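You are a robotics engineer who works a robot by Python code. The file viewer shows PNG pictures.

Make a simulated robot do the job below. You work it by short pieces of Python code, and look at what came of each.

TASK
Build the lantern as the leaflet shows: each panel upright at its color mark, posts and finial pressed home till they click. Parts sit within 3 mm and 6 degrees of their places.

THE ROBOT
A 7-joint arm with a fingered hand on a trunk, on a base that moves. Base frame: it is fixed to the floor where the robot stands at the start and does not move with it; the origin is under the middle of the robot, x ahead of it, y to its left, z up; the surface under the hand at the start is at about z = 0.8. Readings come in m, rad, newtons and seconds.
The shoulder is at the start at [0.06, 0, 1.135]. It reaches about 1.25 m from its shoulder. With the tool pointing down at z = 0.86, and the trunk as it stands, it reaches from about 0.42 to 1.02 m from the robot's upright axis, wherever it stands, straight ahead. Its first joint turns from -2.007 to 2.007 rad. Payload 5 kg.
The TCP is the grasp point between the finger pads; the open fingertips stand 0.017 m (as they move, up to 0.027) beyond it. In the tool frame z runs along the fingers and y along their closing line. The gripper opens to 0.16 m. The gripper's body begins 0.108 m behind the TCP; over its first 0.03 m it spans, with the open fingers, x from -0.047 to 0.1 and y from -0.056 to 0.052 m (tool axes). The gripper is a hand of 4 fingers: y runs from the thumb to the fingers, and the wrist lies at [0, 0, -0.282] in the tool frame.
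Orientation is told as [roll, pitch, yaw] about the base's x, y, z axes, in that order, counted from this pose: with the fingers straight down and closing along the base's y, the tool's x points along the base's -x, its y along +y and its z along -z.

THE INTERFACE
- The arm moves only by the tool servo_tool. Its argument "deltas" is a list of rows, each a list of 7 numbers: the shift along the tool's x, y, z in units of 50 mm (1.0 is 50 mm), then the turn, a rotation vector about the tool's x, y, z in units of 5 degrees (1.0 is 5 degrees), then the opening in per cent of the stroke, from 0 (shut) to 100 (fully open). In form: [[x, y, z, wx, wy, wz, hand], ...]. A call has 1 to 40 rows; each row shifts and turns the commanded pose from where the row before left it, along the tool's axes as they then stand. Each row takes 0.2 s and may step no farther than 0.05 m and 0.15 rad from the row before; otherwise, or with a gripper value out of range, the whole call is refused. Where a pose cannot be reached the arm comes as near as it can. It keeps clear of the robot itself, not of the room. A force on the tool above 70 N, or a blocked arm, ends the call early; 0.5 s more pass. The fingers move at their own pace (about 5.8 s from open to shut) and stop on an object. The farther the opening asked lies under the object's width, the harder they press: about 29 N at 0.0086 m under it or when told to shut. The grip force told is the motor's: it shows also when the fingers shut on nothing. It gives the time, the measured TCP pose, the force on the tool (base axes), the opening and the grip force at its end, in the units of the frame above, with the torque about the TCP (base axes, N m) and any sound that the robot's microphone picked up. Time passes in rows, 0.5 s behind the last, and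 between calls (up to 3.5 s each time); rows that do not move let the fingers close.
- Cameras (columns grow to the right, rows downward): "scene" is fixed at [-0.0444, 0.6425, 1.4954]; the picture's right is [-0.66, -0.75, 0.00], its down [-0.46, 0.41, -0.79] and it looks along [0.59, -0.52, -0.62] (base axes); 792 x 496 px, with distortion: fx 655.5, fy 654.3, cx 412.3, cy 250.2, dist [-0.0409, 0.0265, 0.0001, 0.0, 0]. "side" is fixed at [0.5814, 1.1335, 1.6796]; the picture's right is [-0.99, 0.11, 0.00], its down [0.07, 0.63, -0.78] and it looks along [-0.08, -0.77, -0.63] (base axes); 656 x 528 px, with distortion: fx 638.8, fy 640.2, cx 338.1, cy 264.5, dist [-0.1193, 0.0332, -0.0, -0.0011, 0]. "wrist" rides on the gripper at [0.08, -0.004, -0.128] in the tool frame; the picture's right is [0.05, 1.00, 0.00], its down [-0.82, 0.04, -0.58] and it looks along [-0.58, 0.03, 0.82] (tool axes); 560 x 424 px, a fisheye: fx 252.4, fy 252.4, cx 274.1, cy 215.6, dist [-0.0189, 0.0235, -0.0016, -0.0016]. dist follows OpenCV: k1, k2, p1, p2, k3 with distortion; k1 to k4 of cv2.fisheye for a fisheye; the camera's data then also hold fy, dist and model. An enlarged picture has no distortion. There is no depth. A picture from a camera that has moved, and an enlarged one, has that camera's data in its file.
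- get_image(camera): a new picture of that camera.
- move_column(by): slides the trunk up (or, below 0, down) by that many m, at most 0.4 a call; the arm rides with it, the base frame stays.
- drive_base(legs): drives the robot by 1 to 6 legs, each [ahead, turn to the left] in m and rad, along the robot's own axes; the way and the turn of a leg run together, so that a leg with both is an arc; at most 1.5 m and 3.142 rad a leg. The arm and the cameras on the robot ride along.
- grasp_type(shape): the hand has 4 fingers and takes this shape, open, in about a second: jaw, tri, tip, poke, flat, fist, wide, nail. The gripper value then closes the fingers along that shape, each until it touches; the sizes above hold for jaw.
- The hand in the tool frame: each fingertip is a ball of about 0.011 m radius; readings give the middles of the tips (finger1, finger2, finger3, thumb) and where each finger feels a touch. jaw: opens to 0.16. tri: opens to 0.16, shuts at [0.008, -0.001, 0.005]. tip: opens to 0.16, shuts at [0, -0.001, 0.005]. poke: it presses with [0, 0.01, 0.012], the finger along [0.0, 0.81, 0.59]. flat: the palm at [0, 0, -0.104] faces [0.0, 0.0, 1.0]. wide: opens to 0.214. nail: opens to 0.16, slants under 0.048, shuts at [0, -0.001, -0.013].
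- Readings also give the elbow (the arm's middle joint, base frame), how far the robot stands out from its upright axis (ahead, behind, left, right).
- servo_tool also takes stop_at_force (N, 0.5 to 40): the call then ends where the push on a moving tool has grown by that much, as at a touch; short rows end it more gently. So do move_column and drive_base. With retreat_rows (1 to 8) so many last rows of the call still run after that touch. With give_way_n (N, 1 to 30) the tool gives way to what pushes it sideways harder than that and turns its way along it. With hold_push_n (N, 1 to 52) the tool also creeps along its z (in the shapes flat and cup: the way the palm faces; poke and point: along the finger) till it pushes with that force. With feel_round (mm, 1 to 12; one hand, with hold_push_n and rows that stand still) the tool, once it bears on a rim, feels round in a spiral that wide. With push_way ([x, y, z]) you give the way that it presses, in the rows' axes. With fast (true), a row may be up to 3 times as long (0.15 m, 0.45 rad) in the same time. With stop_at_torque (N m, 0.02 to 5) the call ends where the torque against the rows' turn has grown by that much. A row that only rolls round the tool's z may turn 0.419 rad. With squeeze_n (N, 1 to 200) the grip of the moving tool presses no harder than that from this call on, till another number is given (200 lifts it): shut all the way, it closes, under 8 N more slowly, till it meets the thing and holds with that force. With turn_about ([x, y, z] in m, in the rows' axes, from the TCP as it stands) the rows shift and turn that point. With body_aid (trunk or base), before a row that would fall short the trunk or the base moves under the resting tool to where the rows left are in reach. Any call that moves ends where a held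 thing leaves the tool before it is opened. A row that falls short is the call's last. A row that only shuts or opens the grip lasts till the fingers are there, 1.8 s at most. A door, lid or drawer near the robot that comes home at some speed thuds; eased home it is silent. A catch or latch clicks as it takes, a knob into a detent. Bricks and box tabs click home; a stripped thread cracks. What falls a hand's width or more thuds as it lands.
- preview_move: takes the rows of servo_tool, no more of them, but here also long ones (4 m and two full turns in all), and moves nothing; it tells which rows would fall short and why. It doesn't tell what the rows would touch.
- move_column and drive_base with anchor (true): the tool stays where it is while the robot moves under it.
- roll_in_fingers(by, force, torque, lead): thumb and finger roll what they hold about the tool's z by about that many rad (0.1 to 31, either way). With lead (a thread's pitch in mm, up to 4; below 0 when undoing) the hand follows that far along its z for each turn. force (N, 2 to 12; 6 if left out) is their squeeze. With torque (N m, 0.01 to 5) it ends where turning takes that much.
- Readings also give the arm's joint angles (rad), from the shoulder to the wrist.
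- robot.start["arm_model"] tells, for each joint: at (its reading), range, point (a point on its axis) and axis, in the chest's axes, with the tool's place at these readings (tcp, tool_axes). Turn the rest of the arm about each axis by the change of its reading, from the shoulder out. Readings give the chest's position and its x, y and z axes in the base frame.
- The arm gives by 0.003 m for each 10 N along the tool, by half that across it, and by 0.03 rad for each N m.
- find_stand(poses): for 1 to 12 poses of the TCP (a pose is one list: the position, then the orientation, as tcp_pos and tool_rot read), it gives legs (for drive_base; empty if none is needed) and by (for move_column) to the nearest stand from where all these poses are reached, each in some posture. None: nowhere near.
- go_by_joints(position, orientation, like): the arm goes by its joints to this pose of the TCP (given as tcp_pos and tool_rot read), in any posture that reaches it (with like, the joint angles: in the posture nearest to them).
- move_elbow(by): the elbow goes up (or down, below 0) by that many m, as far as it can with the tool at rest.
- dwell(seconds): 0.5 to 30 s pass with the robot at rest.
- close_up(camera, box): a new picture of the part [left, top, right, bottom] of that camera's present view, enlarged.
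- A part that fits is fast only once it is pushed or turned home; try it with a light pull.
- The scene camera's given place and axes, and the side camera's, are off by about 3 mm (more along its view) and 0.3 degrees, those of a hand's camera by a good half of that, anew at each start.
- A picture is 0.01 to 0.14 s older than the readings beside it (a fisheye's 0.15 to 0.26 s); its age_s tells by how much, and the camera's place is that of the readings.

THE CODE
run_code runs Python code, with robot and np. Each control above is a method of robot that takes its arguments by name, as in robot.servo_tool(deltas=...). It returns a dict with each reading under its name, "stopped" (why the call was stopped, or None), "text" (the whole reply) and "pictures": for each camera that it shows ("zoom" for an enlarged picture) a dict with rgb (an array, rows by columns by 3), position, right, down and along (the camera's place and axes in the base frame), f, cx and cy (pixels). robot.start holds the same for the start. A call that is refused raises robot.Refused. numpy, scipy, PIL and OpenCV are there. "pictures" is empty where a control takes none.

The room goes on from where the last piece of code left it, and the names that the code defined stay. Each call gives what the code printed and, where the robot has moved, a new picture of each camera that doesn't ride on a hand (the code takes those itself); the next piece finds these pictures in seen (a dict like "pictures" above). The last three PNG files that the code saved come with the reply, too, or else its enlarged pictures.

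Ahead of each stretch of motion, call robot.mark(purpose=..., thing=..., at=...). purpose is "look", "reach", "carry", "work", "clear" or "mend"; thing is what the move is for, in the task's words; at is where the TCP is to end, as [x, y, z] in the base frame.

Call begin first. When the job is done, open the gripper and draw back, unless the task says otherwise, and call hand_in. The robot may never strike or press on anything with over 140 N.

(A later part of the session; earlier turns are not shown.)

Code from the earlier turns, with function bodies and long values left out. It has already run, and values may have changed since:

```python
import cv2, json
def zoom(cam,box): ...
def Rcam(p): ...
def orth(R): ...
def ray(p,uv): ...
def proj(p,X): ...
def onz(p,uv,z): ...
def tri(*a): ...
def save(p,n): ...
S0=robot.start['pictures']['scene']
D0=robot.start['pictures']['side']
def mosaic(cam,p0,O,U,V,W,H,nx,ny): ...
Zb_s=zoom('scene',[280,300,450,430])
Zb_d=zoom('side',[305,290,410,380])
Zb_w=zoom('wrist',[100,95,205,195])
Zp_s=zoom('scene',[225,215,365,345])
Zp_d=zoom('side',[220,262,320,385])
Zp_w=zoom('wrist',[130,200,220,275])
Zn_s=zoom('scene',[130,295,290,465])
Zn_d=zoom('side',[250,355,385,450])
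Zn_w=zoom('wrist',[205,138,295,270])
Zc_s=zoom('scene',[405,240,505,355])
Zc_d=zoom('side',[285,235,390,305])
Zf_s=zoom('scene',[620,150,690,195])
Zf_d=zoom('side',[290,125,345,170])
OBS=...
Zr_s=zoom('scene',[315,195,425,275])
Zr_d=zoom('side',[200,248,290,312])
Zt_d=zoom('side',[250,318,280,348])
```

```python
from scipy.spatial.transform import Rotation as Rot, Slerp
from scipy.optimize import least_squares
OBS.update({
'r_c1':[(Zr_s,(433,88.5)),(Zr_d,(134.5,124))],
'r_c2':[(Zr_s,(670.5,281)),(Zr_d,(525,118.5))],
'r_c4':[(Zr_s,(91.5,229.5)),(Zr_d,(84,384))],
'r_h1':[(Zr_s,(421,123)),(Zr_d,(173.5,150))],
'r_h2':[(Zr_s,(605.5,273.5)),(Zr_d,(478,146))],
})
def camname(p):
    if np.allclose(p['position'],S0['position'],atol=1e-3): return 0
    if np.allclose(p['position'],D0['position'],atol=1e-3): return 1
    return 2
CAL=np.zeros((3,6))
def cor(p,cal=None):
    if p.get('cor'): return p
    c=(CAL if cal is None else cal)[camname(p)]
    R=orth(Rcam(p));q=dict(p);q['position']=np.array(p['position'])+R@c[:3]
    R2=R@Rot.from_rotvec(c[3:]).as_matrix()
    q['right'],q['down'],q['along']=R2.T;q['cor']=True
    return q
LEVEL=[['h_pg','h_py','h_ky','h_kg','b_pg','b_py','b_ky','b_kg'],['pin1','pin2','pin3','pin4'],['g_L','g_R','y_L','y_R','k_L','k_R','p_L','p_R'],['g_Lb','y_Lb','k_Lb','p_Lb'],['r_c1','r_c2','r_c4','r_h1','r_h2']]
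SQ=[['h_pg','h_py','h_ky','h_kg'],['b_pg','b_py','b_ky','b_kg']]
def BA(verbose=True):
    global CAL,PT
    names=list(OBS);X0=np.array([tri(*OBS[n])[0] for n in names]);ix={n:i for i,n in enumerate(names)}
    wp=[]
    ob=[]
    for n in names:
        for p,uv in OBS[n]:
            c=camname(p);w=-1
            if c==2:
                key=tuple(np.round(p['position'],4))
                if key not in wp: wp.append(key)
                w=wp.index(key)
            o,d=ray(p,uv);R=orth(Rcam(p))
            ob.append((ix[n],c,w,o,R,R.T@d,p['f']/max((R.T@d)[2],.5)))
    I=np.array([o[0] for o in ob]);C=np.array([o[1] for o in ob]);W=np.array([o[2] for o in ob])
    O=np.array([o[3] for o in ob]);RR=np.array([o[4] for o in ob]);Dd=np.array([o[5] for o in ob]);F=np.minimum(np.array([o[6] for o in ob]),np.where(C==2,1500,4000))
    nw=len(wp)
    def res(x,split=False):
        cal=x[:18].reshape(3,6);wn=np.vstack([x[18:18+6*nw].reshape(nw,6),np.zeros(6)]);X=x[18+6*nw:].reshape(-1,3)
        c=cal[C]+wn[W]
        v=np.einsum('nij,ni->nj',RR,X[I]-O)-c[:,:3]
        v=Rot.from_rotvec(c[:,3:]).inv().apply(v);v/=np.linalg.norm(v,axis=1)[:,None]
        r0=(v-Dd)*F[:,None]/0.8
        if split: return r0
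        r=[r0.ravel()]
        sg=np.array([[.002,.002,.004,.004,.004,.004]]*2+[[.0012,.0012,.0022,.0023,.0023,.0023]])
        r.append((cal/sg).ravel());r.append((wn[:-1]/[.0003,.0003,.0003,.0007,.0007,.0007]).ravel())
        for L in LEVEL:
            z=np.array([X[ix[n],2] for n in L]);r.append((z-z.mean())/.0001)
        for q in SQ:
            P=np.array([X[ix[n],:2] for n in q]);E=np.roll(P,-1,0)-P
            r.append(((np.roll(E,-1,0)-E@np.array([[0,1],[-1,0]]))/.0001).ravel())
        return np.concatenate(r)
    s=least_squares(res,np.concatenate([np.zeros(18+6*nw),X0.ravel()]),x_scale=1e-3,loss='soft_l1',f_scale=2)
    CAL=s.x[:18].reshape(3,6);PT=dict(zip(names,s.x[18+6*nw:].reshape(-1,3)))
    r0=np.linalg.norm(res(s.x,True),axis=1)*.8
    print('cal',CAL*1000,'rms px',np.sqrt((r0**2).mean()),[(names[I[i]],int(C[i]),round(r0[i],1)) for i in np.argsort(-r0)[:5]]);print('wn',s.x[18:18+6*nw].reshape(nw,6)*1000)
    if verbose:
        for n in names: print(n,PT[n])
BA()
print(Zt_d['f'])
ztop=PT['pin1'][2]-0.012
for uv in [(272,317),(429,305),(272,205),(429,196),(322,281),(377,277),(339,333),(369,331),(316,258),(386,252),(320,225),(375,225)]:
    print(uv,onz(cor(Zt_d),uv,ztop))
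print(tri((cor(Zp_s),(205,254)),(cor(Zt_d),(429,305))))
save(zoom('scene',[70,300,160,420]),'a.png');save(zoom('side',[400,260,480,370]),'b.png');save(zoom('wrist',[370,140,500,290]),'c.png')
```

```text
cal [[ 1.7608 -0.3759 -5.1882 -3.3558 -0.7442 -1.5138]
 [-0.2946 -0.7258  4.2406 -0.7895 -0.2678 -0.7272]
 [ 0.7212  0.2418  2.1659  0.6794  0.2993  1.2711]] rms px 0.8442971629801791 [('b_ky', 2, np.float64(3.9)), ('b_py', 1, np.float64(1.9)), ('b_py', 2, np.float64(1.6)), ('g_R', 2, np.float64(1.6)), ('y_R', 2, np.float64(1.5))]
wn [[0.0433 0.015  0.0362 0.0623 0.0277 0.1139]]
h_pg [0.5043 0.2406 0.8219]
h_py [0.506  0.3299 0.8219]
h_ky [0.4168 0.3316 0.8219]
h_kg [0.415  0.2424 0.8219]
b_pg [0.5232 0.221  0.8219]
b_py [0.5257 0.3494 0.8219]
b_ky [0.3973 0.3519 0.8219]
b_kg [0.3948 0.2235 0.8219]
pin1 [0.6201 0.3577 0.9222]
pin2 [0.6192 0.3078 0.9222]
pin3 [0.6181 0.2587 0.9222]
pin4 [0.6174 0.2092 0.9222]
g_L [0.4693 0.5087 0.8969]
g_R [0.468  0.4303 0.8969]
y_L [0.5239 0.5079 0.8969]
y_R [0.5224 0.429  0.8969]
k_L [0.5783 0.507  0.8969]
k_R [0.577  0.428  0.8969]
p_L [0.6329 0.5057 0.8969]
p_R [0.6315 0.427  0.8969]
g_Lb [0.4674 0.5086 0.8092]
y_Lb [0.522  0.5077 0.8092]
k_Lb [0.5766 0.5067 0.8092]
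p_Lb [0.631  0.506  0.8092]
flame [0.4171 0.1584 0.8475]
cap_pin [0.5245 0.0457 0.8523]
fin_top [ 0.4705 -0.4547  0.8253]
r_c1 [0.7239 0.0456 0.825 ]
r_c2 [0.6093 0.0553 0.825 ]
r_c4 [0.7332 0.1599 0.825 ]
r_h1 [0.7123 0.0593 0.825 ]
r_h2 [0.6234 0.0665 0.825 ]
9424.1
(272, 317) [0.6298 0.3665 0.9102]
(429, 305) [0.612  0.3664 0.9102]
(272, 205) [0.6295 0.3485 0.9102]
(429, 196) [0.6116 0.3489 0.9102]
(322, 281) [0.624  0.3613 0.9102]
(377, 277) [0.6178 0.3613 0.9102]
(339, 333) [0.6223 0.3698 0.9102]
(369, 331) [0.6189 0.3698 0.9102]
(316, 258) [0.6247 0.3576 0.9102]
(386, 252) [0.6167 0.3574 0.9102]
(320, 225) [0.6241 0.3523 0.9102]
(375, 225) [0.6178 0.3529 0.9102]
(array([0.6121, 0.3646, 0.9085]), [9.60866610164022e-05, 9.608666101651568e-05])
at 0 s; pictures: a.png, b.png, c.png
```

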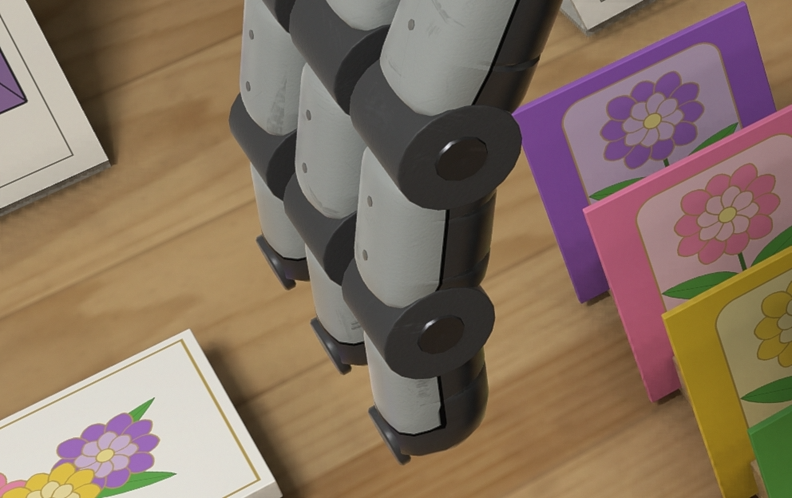

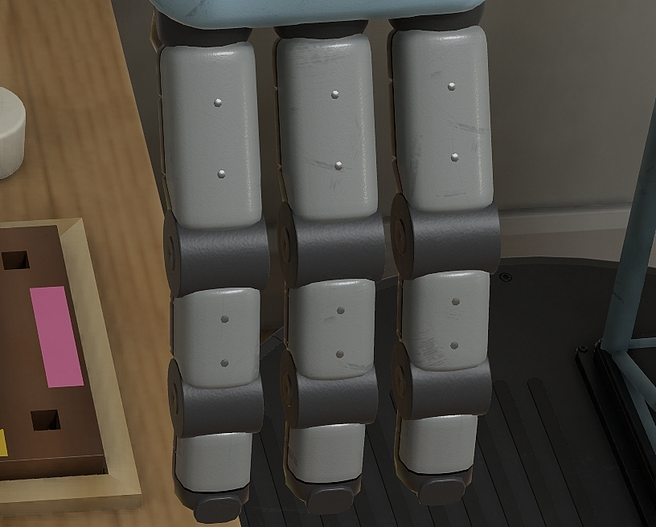

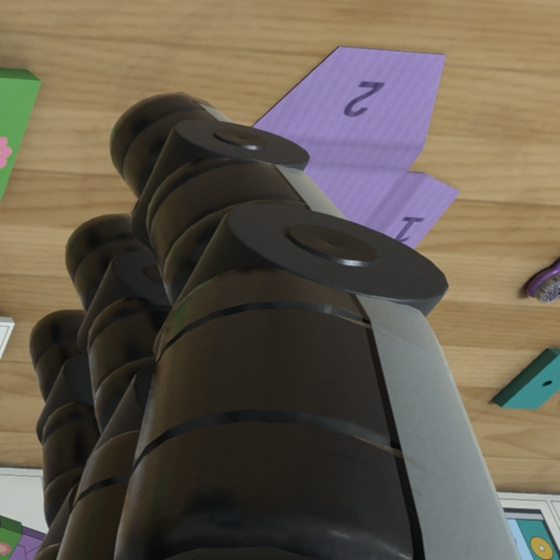

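```python
R0=np.diag([-1.,1,-1])
def RT(yaw_deg,roll=0,pitch=0): return Rot.from_euler('xyz',[roll,pitch,yaw_deg],degrees=True).as_matrix()@R0
def Rr(r): return Rot.from_euler('xyz',r['tool_rot']).as_matrix()@R0
def eul(R): return Rot.from_matrix(R@R0).as_euler('xyz',degrees=True)
ST={'p':np.array(robot.start['tcp_pos'],float),'R':Rr(robot.start),'g':100.,'r':robot.start}
def pct(w): return float(np.clip(w/0.16*100,0,100))
def rows_from(poses,p=None,R=None):
    p=ST['p'] if p is None else p;R=ST['R'] if R is None else R;rows=[]
    for q,Q,g in poses:
        rows.append([float(a) for a in list(R.T@(q-p)/.05)+list(np.degrees(Rot.from_matrix(R.T@Q).as_rotvec())/5)+[g]]);p,R=q,Q
    return rows
def plan(pts,R=None,g=None,v=0.16,w=40,n=None,blend=0.04,rspan=(0,1),gstart=0,ease=True):
    R=ST['R'] if R is None else R;g=ST['g'] if g is None else g
    P=[ST['p']]+[np.array(a,float) for a in np.atleast_2d(pts)]
    path=[P[0]]
    for i in range(1,len(P)-1):
        a,b,c=P[i-1],P[i],P[i+1];la,lc=np.linalg.norm(a-b),np.linalg.norm(c-b)
        s=b+(a-b)/la*min(blend,la*(.5 if i>1 else .9));e=b+(c-b)/lc*min(blend,lc*(.5 if i<len(P)-2 else .9))
        for t in np.linspace(0,1,12): path.append((1-t)**2*s+2*t*(1-t)*b+t*t*e)
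    path.append(P[-1]);path=np.array(path)
    L=np.r_[0,np.cumsum(np.linalg.norm(np.diff(path,axis=0),axis=1))]+np.arange(len(path))*1e-12
    rv=Rot.from_matrix(R@ST['R'].T).as_rotvec();ang=np.degrees(np.linalg.norm(rv))
    if n is None: n=int(max(2,np.ceil(L[-1]/v/.2)+(1 if ease else 0),np.ceil(ang/w/.2)))
    while True:
        out=[]
        for k in range(1,n+1):
            t=k/n;u=(0.35*t+0.65*(3*t*t-2*t**3)) if ease else t
            q=np.array([np.interp(u*L[-1],L,path[:,j]) for j in range(3)])
            a=np.clip((t-rspan[0])/(rspan[1]-rspan[0]),0,1)
            out.append((q,Rot.from_rotvec(rv*a).as_matrix()@ST['R'],g if t>gstart else ST['g']))
        rr=np.array(rows_from(out))
        if np.linalg.norm(rr[:,:3],axis=1).max()<.99 and np.linalg.norm(rr[:,3:6],axis=1).max()<1.69: return out
        n+=1
KNOWN={'stopped','text','time_s','tcp_pos','tool_rot','contact_force','wrist_torque','grip_width','grasp_force','shape','fingertips','joint angles','elbow','trunk travel left (down, up)','robot x, y, heading','stands out','chest position','chest axes','pictures'}
def show(r):
    print('t',r['time_s'],'stop',r['stopped'],'| p',np.array(r['tcp_pos']),'err mm',np.round((np.array(r['tcp_pos'])-ST['p'])*1000,1),'rot',np.round(np.degrees(r['tool_rot']),2),'F',r['contact_force'],'T',r['wrist_torque'],'w',r['grip_width'],'gf',r['grasp_force'],{k:v for k,v in r.items() if k not in KNOWN})
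def run(poses,**kw):
    for i in range(0,len(poses),40):
        ch=poses[i:i+40]
        r=robot.servo_tool(deltas=rows_from(ch),**kw)
        ST['r']=r;ST['p'],ST['R'],ST['g']=ch[-1]
        show(r)
        if r['stopped'] or 'hold_push_n' in kw or 'give_way_n' in kw:
            ST['p']=np.array(r['tcp_pos'],float);break
    return r
def hold(n,g=None): return [(ST['p'].copy(),ST['R'].copy(),ST['g'] if g is None else g)]*n
def mark(purpose,thing,at): robot.mark(purpose=purpose,thing=thing,at=[float(a) for a in at])
def wrist(): return robot.get_image(camera='wrist')['pictures']['wrist']
def look(cam,X,half):
    p=robot.get_image(camera=cam)['pictures'][cam];uv=proj(cor(p),X)[0]
    h=half*p['f']/np.linalg.norm(np.array(X)-p['position']);H,W=p['rgb'].shape[:2]
    return zoom(cam,[max(0,uv[0]-h),max(0,uv[1]-h),min(W,uv[0]+h),min(H,uv[1]+h)])
YB=-1.1
pl=plan([[0.6201,0.3577,0.965]],RT(-90+YB),pct(0.045))
print(len(pl));print(robot.preview_move(deltas=rows_from(pl))['text'])
for P,yw in [([0.415,0.242,0.9],-91),([0.415,0.33,0.9],-91),([0.47,0.47,0.89],-91),([0.46,0.24,0.9],-1),([0.417,0.158,0.82],-91),([0.67,0.108,0.82],-91),([0.47,-0.455,0.82],-91)]:
    print(P,robot.preview_move(deltas=rows_from(pl+[(np.array(P),RT(yw),30)]))['text'])
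```

```text
12
every row is in reach
fingertips at the last pose, as now bent (base frame): [[0.711, 0.386, 0.958], [0.71, 0.356, 0.958], [0.71, 0.326, 0.958], [0.528, 0.359, 0.961]]
[0.415, 0.242, 0.9] every row is in reach
fingertips at the last pose, as now bent (base frame): [[0.506, 0.27, 0.893], [0.505, 0.24, 0.893], [0.505, 0.21, 0.893], [0.323, 0.243, 0.896]]
[0.415, 0.33, 0.9] every row is in reach
fingertips at the last pose, as now bent (base frame): [[0.506, 0.358, 0.893], [0.505, 0.328, 0.893], [0.505, 0.298, 0.893], [0.323, 0.331, 0.896]]
[0.47, 0.47, 0.89] every row is in reach
fingertips at the last pose, as now bent (base frame): [[0.561, 0.498, 0.883], [0.56, 0.468, 0.883], [0.56, 0.438, 0.883], [0.378, 0.471, 0.886]]
[0.46, 0.24, 0.9] every row is in reach
fingertips at the last pose, as now bent (base frame): [[0.432, 0.33, 0.893], [0.462, 0.33, 0.893], [0.492, 0.329, 0.893], [0.459, 0.148, 0.896]]
[0.417, 0.158, 0.82] every row is in reach
fingertips at the last pose, as now bent (base frame): [[0.508, 0.186, 0.813], [0.507, 0.156, 0.813], [0.507, 0.126, 0.813], [0.326, 0.159, 0.816]]
[0.67, 0.108, 0.82] every row is in reach
fingertips at the last pose, as now bent (base frame): [[0.761, 0.136, 0.813], [0.76, 0.106, 0.813], [0.76, 0.076, 0.813], [0.579, 0.109, 0.816]]
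[0.47, -0.455, 0.82] every row is in reach
fingertips at the last pose, as now bent (base frame): [[0.561, -0.427, 0.813], [0.561, -0.457, 0.813], [0.56, -0.487, 0.813], [0.379, -0.454, 0.816]]
at 0 s; pictures: scene, side
```

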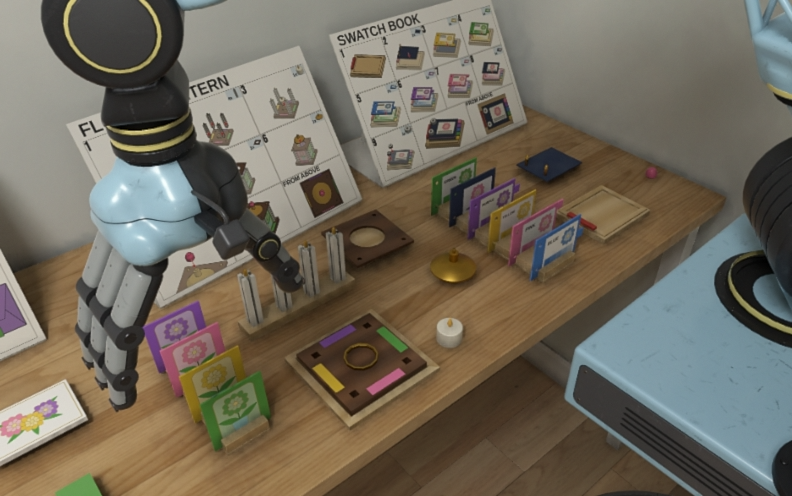

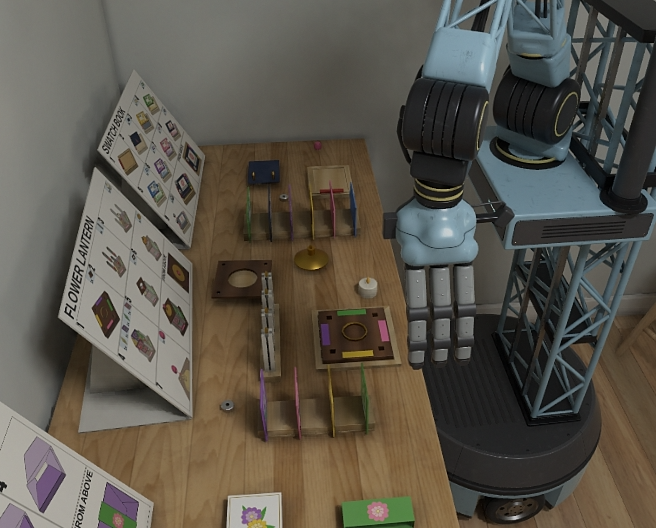

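```python
mark('reach','post',[0.6201,0.3577,0.895])
r=robot.grasp_type(shape='tip');print(r['text'])
r=run(plan([[0.6201,0.3577,1.0],[0.6201,0.3577,0.955]],RT(-90+YB),pct(0.042),n=18,rspan=(0,.9)))
print(r['text'])
W1=wrist();save(W1,'a.png')
```

```text
time_s: 0.9
tcp_pos: [0.3939, 0.5027, 1.08]
tool_rot: [0.0, 0.001, 0.0]
contact_force: [0.1, -0.1, -1.0]
wrist_torque: [0.01, -0.01, -0.01]
grip_width: 0.1599
grasp_force: 0.1
shape: tip
fingertips: [[0.0303, 0.1224, -0.0132], [-0.0004, 0.09, 0.0074], [-0.0301, 0.1222, -0.0128], [0.0007, -0.0925, 0.0043]]
joint angles: [-0.719, 0.344, 0.323, 1.859, -0.133, 0.958, -0.469]
elbow: [0.2077, 0.146, 1.5924]
trunk travel left (down, up): [-0.49, 0.5]
robot x, y, heading: [0.0046, 0.0013, 0.003]
stands out: [0.456, 0.31, 0.64, 0.35]
chest position: [0.0001, -0.0002, 1.1352]
chest axes: [[1.0, 0.0, 0.0], [0.0, 1.0, -0.0003], [0.0, 0.0003, 1.0]]
t 5.0 stop None | p [0.6202 0.3578 0.955 ] err mm [0.1 0.1 0. ] rot [  0.17  -0.17 -90.81] F [-0.5, 0.2, 0.6] T [0.01, -0.02, 0.0] w 0.0422 gf 0.1 {"joints allow a turn about the tool's z of": [3.316, -4.363]}
time_s: 5.0
tcp_pos: [0.6202, 0.3578, 0.955]
tool_rot: [0.003, -0.003, -1.585]
contact_force: [-0.5, 0.2, 0.6]
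wrist_torque: [0.01, -0.02, 0.0]
grip_width: 0.0422
grasp_force: 0.1
shape: tip
fingertips: [[0.0298, 0.1249, -0.0156], [0.0001, 0.0325, 0.0058], [-0.0298, 0.1243, -0.0153], [-0.0009, -0.0341, 0.0039]]
joint angles: [-0.627, 0.576, -0.075, 1.777, 0.051, 0.791, 0.543]
elbow: [0.3119, 0.1756, 1.5304]
joints allow a turn about the tool's z of: [3.316, -4.363]
trunk travel left (down, up): [-0.49, 0.5]
robot x, y, heading: [0.0046, 0.0013, 0.003]
stands out: [0.761, 0.31, 0.465, 0.35]
chest position: [-0.0, -0.0004, 1.1352]
chest axes: [[1.0, 0.0, 0.0], [0.0, 1.0, -0.0001], [0.0, 0.0001, 1.0]]
at 5 s; pictures: scene, side, a.png
```

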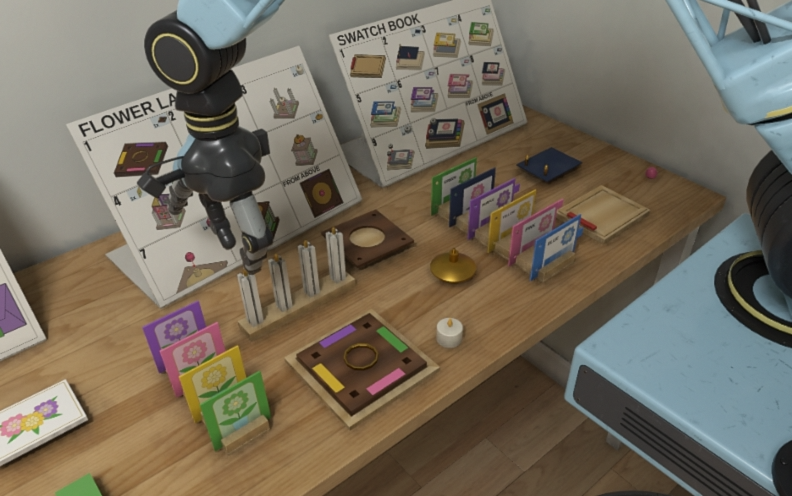

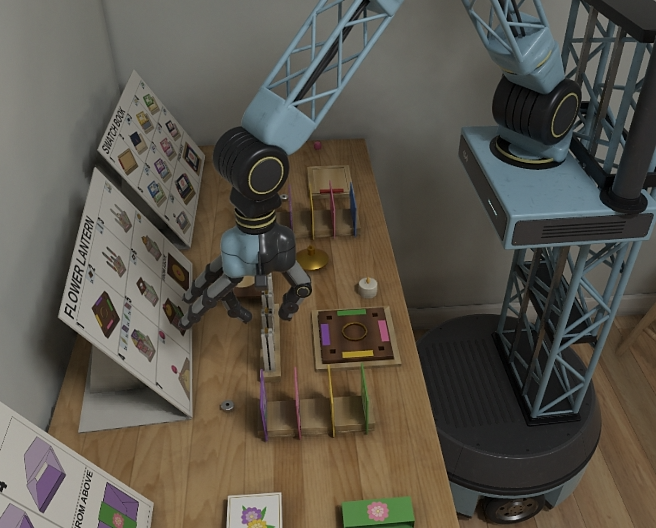

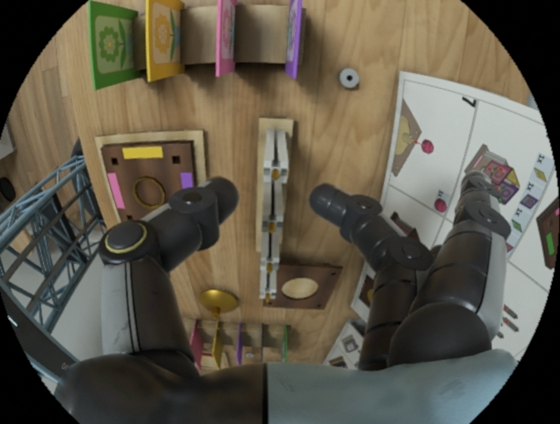

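```python
def patches(cam,items,half=0.012,size=260,name='a.png',cols=5):
    # virtual pinhole views centred on the predicted points
    p0=robot.get_image(camera=cam)['pictures'][cam];out={};ims=[]
    for n,X in items.items():
        X=np.array(X,float)
        uv=proj(cor(p0),X)[0];H,W=p0['rgb'].shape[:2]
        if not(2<uv[0]<W-2 and 2<uv[1]<H-2): continue
        dist=np.linalg.norm(X-p0['position']);h=max(1.6*half*p0['f']/dist,12)
        try: z=zoom(cam,[max(0,uv[0]-h),max(0,uv[1]-h),min(W,uv[0]+h),min(H,uv[1]+h)])
        except Exception as e: print(n,e);continue
        zc=cor(z);a=X-zc['position'];dist=np.linalg.norm(a);a/=dist
        rt=np.cross(zc['down'],a) if cam=='wrist' else np.cross([0,0,-1.],a)
        rt/=np.linalg.norm(rt);dn=np.cross(a,rt)
        xs,ys=np.meshgrid(np.arange(size),np.arange(size));s=2*half/size
        Xs=X+((xs.reshape(-1,1)-size/2)*rt+(ys.reshape(-1,1)-size/2)*dn)*s
        m=proj(zc,Xs).reshape(size,size,2).astype(np.float32)
        im=cv2.remap(z['rgb'],m[...,0],m[...,1],cv2.INTER_CUBIC);raw=im.copy()
        im=(255*(im/255.)**0.7).astype(np.uint8).copy()
        c=size//2
        for d in [(1,0),(-1,0),(0,1),(0,-1)]: cv2.line(im,(c+5*d[0],c+5*d[1]),(c+14*d[0],c+14*d[1]),(0,255,255),1)
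        cv2.putText(im,n,(3,14),cv2.FONT_HERSHEY_SIMPLEX,.5,(255,0,0),1)
        k=len(ims);out[n]=dict(z=z,zc=zc,X=X,rt=rt,dn=dn,s=s,c=np.array([(k%cols)*size+c,(k//cols)*size+c]),raw=raw,im=im);ims.append(im)
    cols=min(cols,len(ims))
    while len(ims)%cols: ims.append(np.zeros_like(ims[0]))
    if name: save(np.vstack([np.hstack(ims[i:i+cols]) for i in range(0,len(ims),cols)]),name)
    return out
def pobs(P,n,xy):
    q=P[n];d=(np.array(xy,float)-q['c'])*q['s'];X=q['X']+d[0]*q['rt']+d[1]*q['dn']
    return (q['z'],tuple(proj(q['zc'],X)[0]))
names=['h_py','h_ky','h_kg','b_py','b_ky','pin1','pin2','pin3','pin4','cap_pin','g_R','y_R','k_R','p_R','r_c1','r_c4','r_h1','r_h2']
PW1=patches('wrist',{n:PT[n] for n in names},name='a.png')
names2=['h_pg','h_py','h_ky','h_kg','flame','pin1','pin2','pin3','pin4','cap_pin','g_R','y_R','k_R','p_R','fin_top','g_L','y_L','k_L','p_L']
PS1=patches('scene',{n:PT[n] for n in names2},name='b.png')
PD1=patches('side',{n:PT[n] for n in names2},name='c.png')
```

```text
at 5 s; pictures: a.png, b.png, c.png
```

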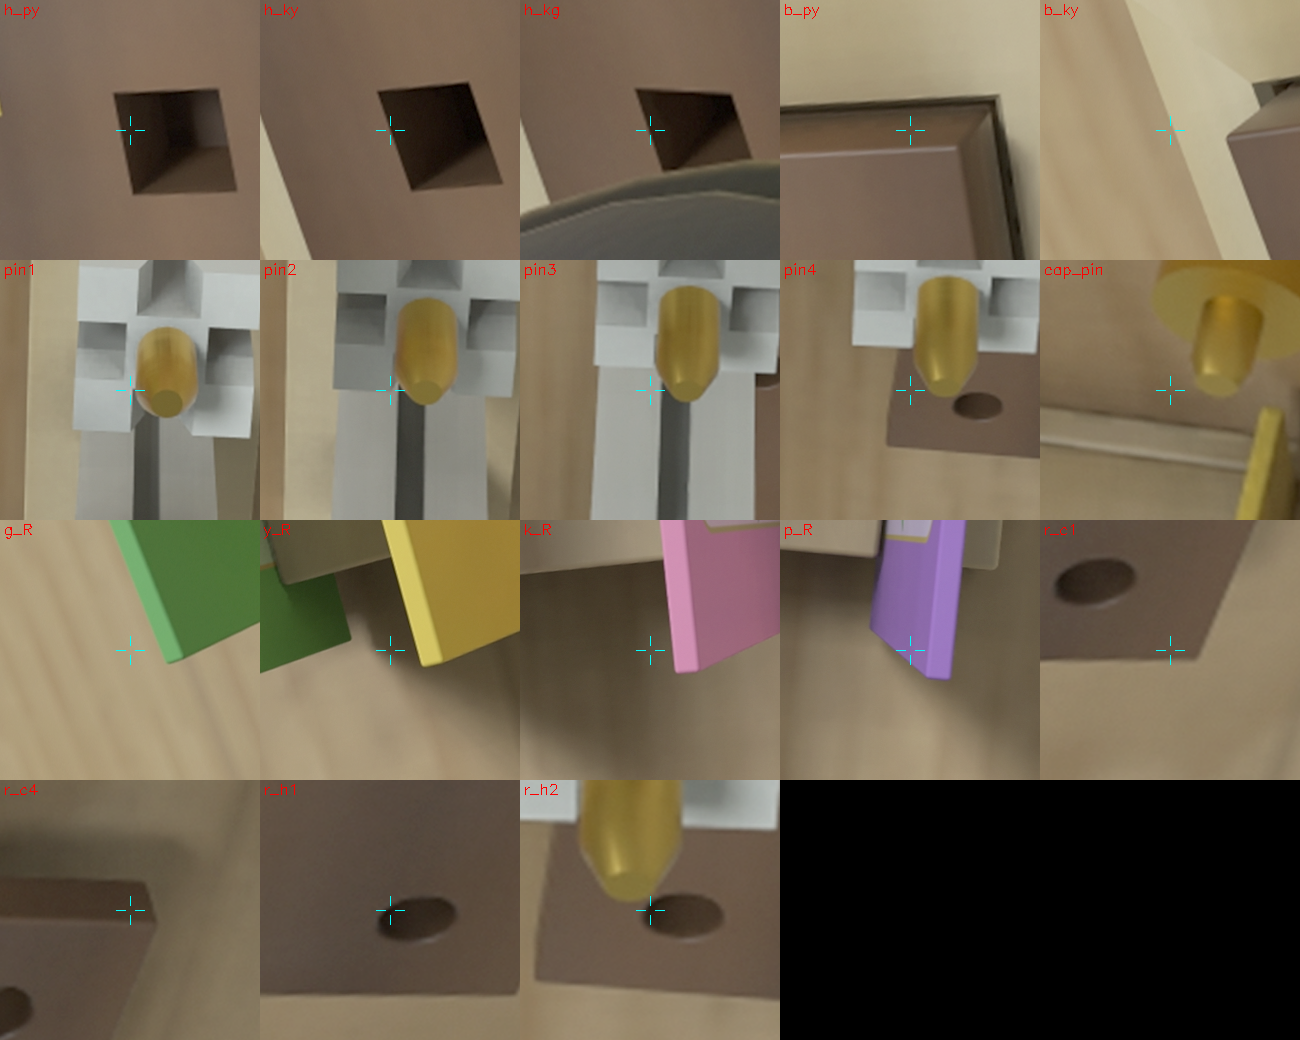

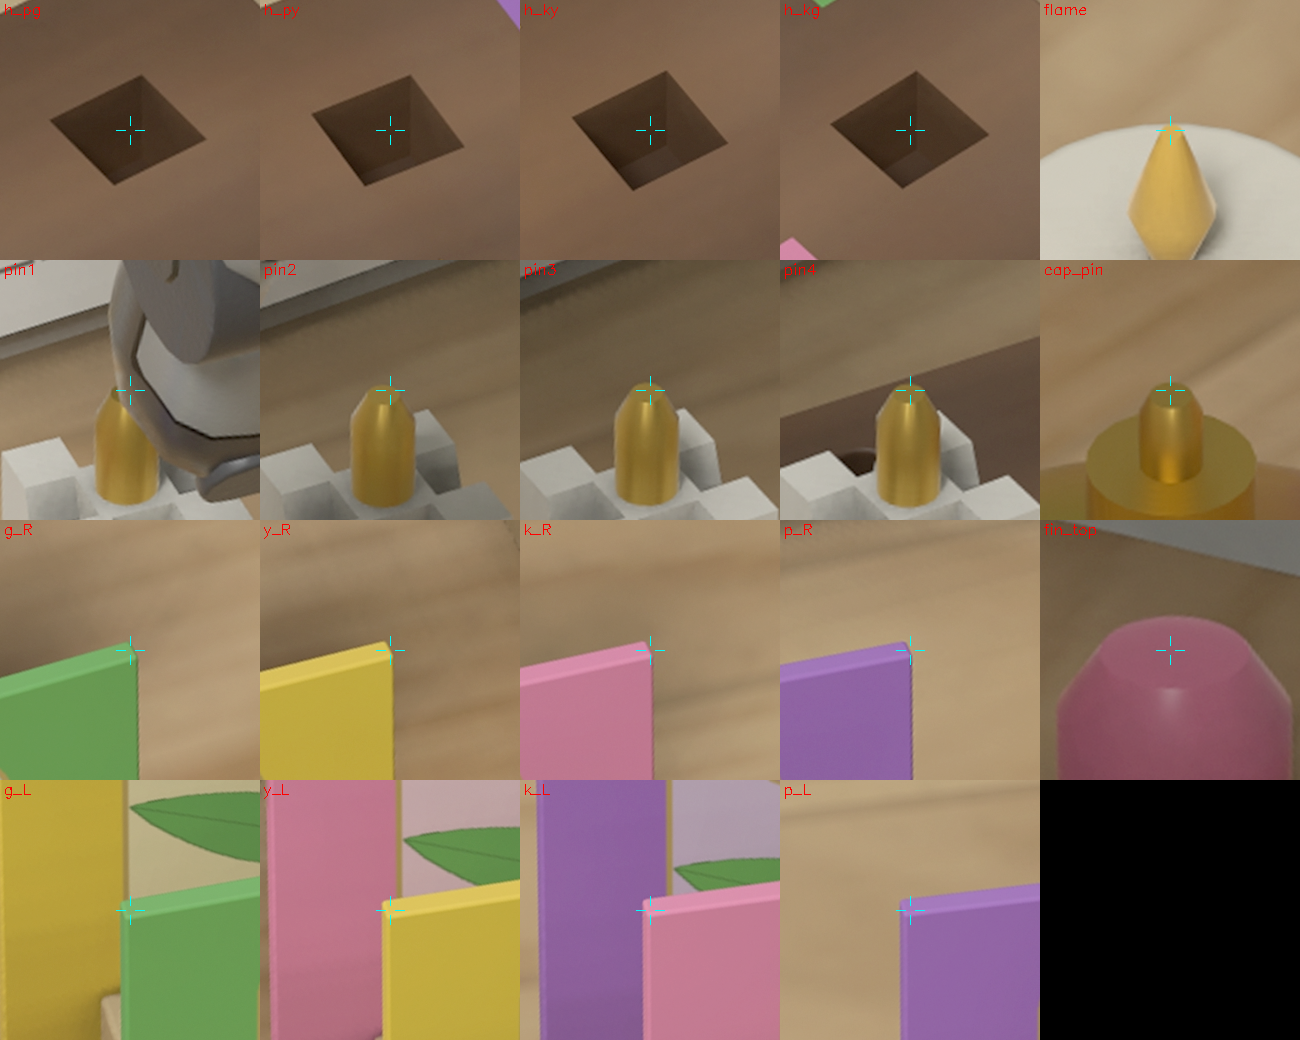

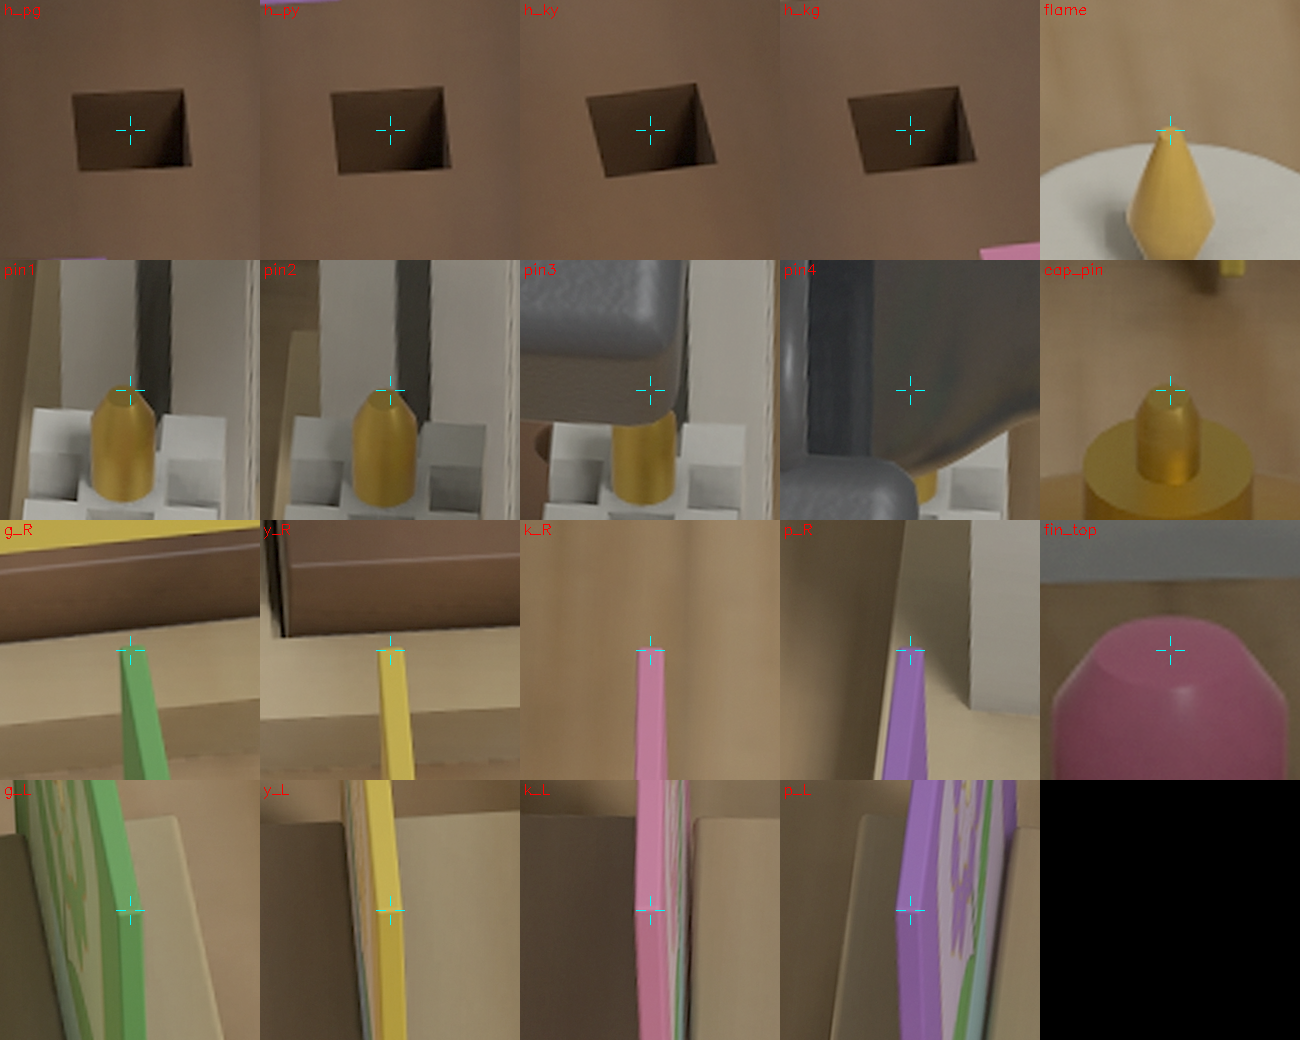

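```python
def addobs(P,d,replace=False):
    for n,xy in d.items():
        o=pobs(P,n,xy);c=camname(o[0])
        if replace: OBS[n]=[a for a in OBS.get(n,[]) if camname(a[0])!=c]
        OBS.setdefault(n,[]).append(o)
addobs(PW1,{'h_py':(175.5,142),'h_ky':(440,137),'b_py':(960,149),'b_ky':(1227,139),'pin1':(167,403.5),'pin2':(426,392.5),'pin3':(686,391.5),'pin4':(945,388),'cap_pin':(1218,385),'g_R':(176,662),'y_R':(432,665),'k_R':(687,672),'p_R':(939,678),'r_c1':(1198,660),'r_c4':(157,923),'r_h1':(417,919),'r_h2':(683,917)})
addobs(PS1,{'h_pg':(128,130),'h_py':(388,130.5),'h_ky':(650,130.5),'h_kg':(909.5,129.5),'pin2':(382,394),'pin3':(646.5,392),'pin4':(908,393),'cap_pin':(1171,394),'g_R':(134,649),'y_R':(389,648.5),'k_R':(648.5,648.5),'p_R':(907,648.5),'g_L':(125,909),'y_L':(385.5,908),'k_L':(646.5,908),'p_L':(904,907),'fin_top':(1175,652),'flame':(1172,131)},True)
addobs(PD1,{'h_pg':(131.5,130),'h_py':(391,130.5),'h_ky':(651.5,130.5),'h_kg':(912,130),'pin1':(122.5,396),'pin2':(384.5,398),'cap_pin':(1168,395),'g_R':(133,649),'y_R':(390,647),'k_R':(651,647),'p_R':(910,647),'g_L':(130,912),'y_L':(390,911),'k_L':(650,911),'p_L':(910,909),'fin_top':(1171,651),'flame':(1170,132)},True)
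OBS['pin1']=[a for a in OBS['pin1'] if a[0] is not Zp_s and a[0] is not Zp_w]+[pobs(PS1,'pin1',(126,394))]
OBS['pin2']=[a for a in OBS['pin2'] if a[0] is not Zp_w]
OBS['pin3']=[a for a in OBS['pin3'] if a[0] is not Zp_d];OBS['pin4']=[a for a in OBS['pin4'] if a[0] is not Zp_d]
OBS['b_ky']=[a for a in OBS['b_ky'] if a[0] is not Zb_w]
BA()
def tipsW(r=None):
    r=r or ST['r'];return np.array(r['tcp_pos'])+np.array(r['fingertips'])@Rr(r).T
T=tipsW();print(T)
def tipview():
    T=tipsW();ims=[]
    for cam in ['wrist','scene','side']:
        P=patches(cam,{'f2':T[1],'th':T[3]},half=0.02,size=300,name=None)
        ims.append(np.vstack([cv2.circle(P[n]['im'].copy(),(150,150),int(round(0.0115/P[n]['s'])),(0,255,0),1) for n in P]))
    return np.hstack(ims)
save(tipview(),'a.png')
print(W1['position'],W1['right'],W1['down'],W1['along'])
print(Rr(ST['r']).T@(W1['position']-np.array(ST['r']['tcp_pos'])),Rr(ST['r']).T@Rcam(W1))
W0=robot.start['pictures']['wrist'];print(Rr(robot.start).T@(W0['position']-np.array(robot.start['tcp_pos'])),Rr(robot.start).T@Rcam(W0))
```

```text
cal [[ 1.7453  0.416  -7.8625 -1.7874  1.8258 -1.3465]
 [ 0.1112  0.0552  0.3492  0.4909 -1.7158  0.6406]
 [ 0.2036  0.2558  1.3105  0.7613 -1.7295 -0.0277]] rms px 0.6296482141762045 [('b_py', 2, np.float64(2.0)), ('g_R', 2, np.float64(1.7)), ('k_R', 2, np.float64(1.4)), ('y_R', 2, np.float64(1.4)), ('g_R', 1, np.float64(1.3))]
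wn [[-0.0032 -0.0792  0.1772  0.0075  0.3271  0.7312]
 [ 0.0159  0.0956 -0.1512  0.0622 -0.4971 -0.7349]]
h_pg [0.5055 0.2371 0.8192]
h_py [0.5073 0.3271 0.8192]
h_ky [0.4173 0.3288 0.8192]
h_kg [0.4156 0.2389 0.8192]
b_pg [0.5246 0.217  0.8192]
b_py [0.5274 0.3463 0.8191]
b_ky [0.3981 0.3491 0.8192]
b_kg [0.3953 0.2198 0.8192]
pin1 [0.6226 0.3551 0.9195]
pin2 [0.6216 0.3052 0.9196]
pin3 [0.6205 0.2552 0.9196]
pin4 [0.6196 0.2052 0.9196]
g_L [0.4701 0.5077 0.8951]
g_R [0.4688 0.4281 0.8951]
y_L [0.5251 0.5067 0.8951]
y_R [0.5236 0.427  0.8952]
k_L [0.5798 0.5057 0.8951]
k_R [0.5785 0.4259 0.8952]
p_L [0.6348 0.5044 0.8952]
p_R [0.6335 0.4249 0.8952]
g_Lb [0.4684 0.5069 0.8064]
y_Lb [0.5234 0.506  0.8064]
k_Lb [0.5783 0.5049 0.8064]
p_Lb [0.6331 0.504  0.8064]
flame [0.4177 0.1539 0.8445]
cap_pin [0.5261 0.0397 0.8487]
fin_top [ 0.4713 -0.4672  0.8215]
r_c1 [0.7268 0.0396 0.8223]
r_c2 [0.6113 0.0497 0.8223]
r_c4 [0.7363 0.155  0.8223]
r_h1 [0.715  0.0535 0.8224]
r_h2 [0.6254 0.061  0.8224]
[[0.7455 0.3859 0.9709]
 [0.6527 0.3574 0.9493]
 [0.744  0.3263 0.9708]
 [0.5861 0.3574 0.951 ]]
[0.6183 0.439  1.0825] [0.9993 0.0358 0.0018] [ 0.028  -0.8133  0.5813] [ 0.0223 -0.5809 -0.8137]
[ 0.0808 -0.0027 -0.1278] [[ 0.05   -0.8146 -0.5781]
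 [ 0.9987  0.0413  0.0281]
 [ 0.001  -0.5787  0.8155]]
[ 0.0795 -0.0054 -0.1285] [[ 0.0514 -0.815  -0.577 ]
 [ 0.9987  0.0434  0.0277]
 [ 0.0024 -0.5777  0.8162]]
at 5 s; pictures: a.png
```

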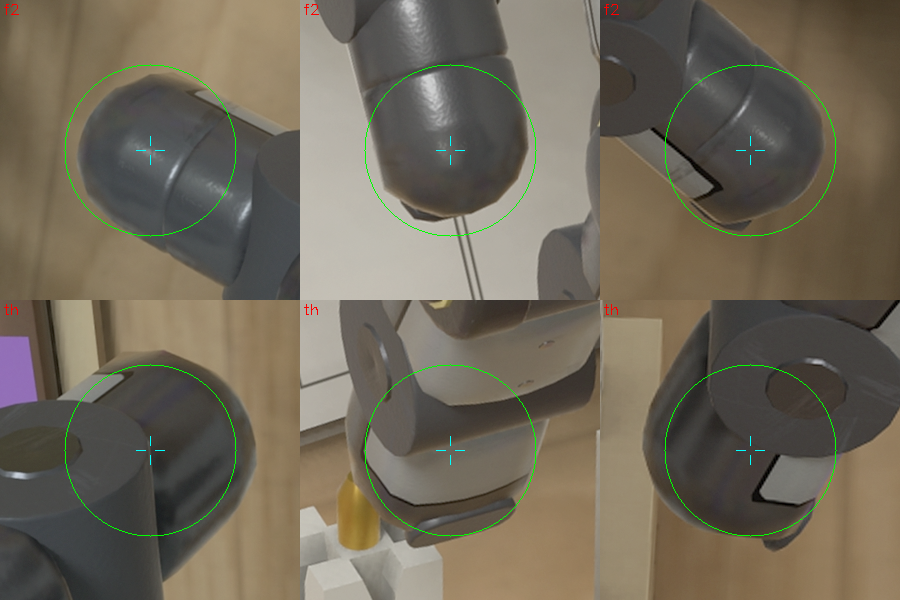

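```python
MOUNT=np.array([0.0803,-0.004,-0.1281]);MR=orth((Rr(ST['r']).T@Rcam(W1)+Rr(robot.start).T@Rcam(W0))/2)
LOG=[]
def camtcp(pr=True):
    w=wrist();R=orth(Rcam(w))@MR.T;p=w['position']-R@MOUNT
    LOG.append((ST['p'].copy(),np.array(ST['r']['tcp_pos']),p))
    if pr: print('cam tcp',p,eul(R),'minus reading',(p-ST['r']['tcp_pos'])*1000,'minus cmd',(p-ST['p'])*1000)
    return p,R
camtcp()
r=run(plan([[0.6211,0.3553,0.93],[0.6211,0.3553,0.895]],RT(-91.3),pct(0.028),n=6))
print(r['fingertips']);camtcp()
save(tipview(),'a.png')
def views(X,half=0.04,size=480,cams=('wrist','scene','side'),name='b.png'):
    out={};ims=[]
    for i,cam in enumerate(cams):
        P=patches(cam,{cam:X},half=half,size=size,name=None);P[cam]['c']=P[cam]['c']+[i*size,0];out.update(P);ims.append(P[cam]['im'])
    save(np.hstack(ims),name);return out
V=views([0.6226,0.3551,0.89],0.035)
```

```text
cam tcp [0.6216 0.3582 0.9547] [  0.2138  -0.2048 -90.8556] minus reading [ 1.3715  0.3848 -0.2963] minus cmd [ 1.4715  0.4848 -0.2963]
t 6.6 stop None | p [0.6223 0.3552 0.894 ] err mm [ 1.2 -0.1 -1. ] rot [  0.11  -0.29 -91.33] F [0.2, -0.2, -0.7] T [-0.01, 0.04, 0.01] w 0.0272 gf 0.1 {"joints allow a turn about the tool's z of": [3.316, -4.363]}
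[[0.0295, 0.124, -0.0146], [-0.0004, 0.024, 0.0053], [-0.0296, 0.1241, -0.0143], [-0.0008, -0.0275, 0.0045]]
cam tcp [0.6229 0.3549 0.894 ] [  0.1744  -0.1525 -91.2253] minus reading [ 0.5644 -0.3161  0.027 ] minus cmd [ 1.7644 -0.4161 -0.973 ]
at 7 s; pictures: scene, side, a.png, b.png
```

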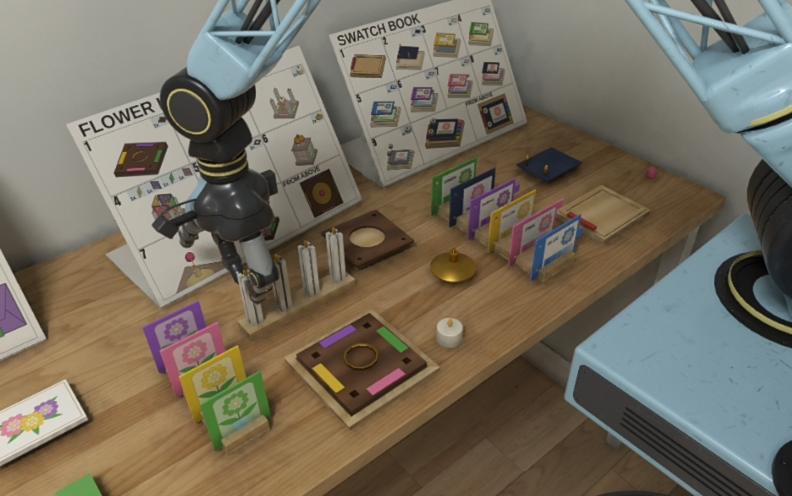

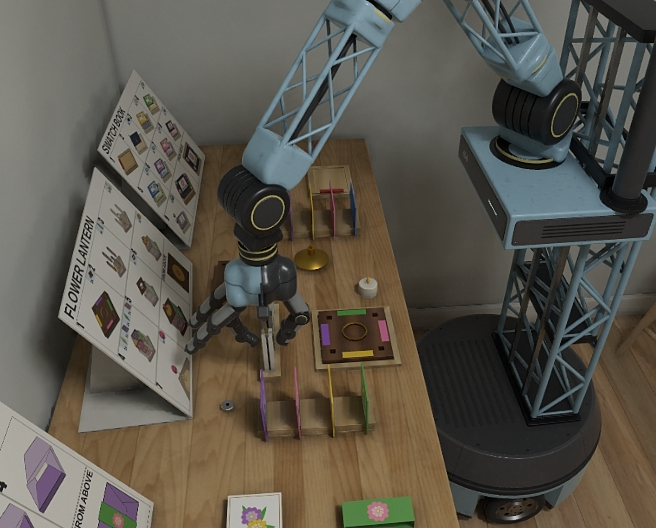

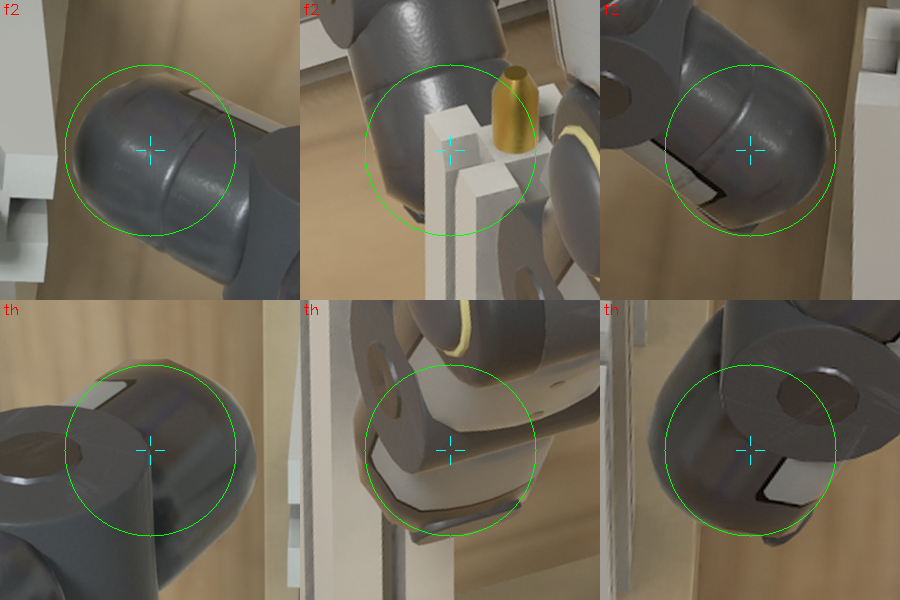

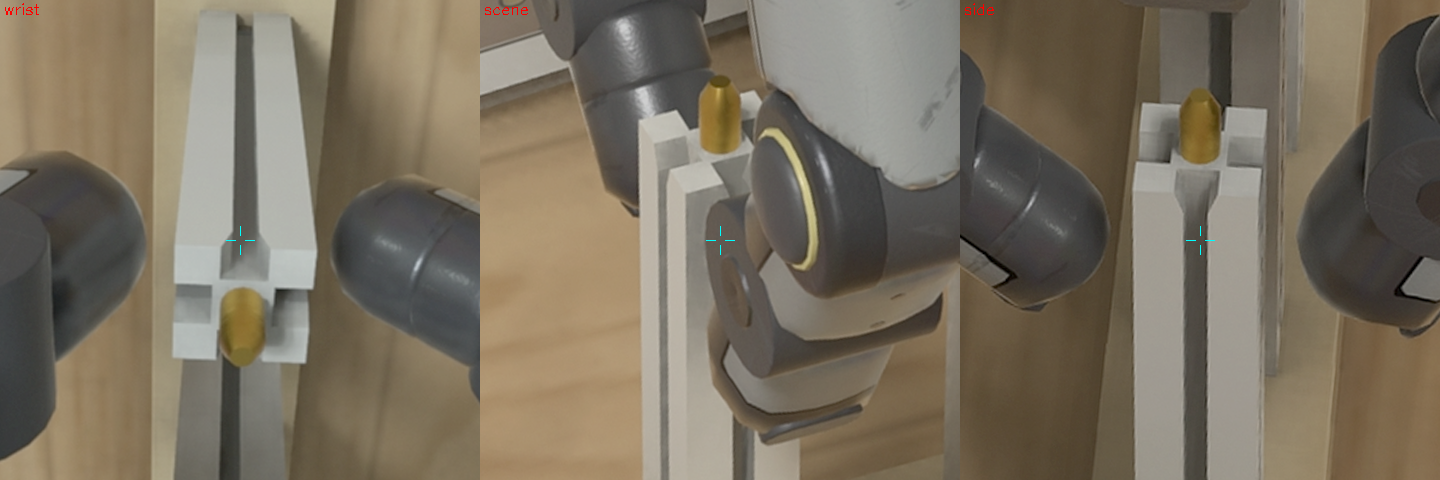

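```python
KNOWN.add("joints allow a turn about the tool's z of")
r=run(hold(2,0));print(r['fingertips']);camtcp()
V=views([0.6226,0.3551,0.87],0.055)
```

```text
t 8.4 stop None | p [0.6224 0.3551 0.8942] err mm [ 1.3 -0.2 -0.8] rot [  0.23  -0.17 -91.33] F [0.0, -0.8, -0.3] T [-0.01, 0.0, 0.02] w 0.0139 gf 29.0 {'mean force': [0.12, 0.09, -0.04], 'touch': [None, [0.0008, 0.0082, 0.0044], None, [0.0002, -0.0089, 0.0041]]}
[[0.0299, 0.1055, -0.0008], [0.0001, 0.0161, 0.0056], [-0.0293, 0.105, 0.0005], [-0.0005, -0.0175, 0.0041]]
cam tcp [0.623  0.3547 0.8942] [  0.2493  -0.1338 -91.2328] minus reading [ 0.6222 -0.3783  0.0065] minus cmd [ 1.9222 -0.5783 -0.7935]
at 8 s; pictures: scene, side, b.png
```

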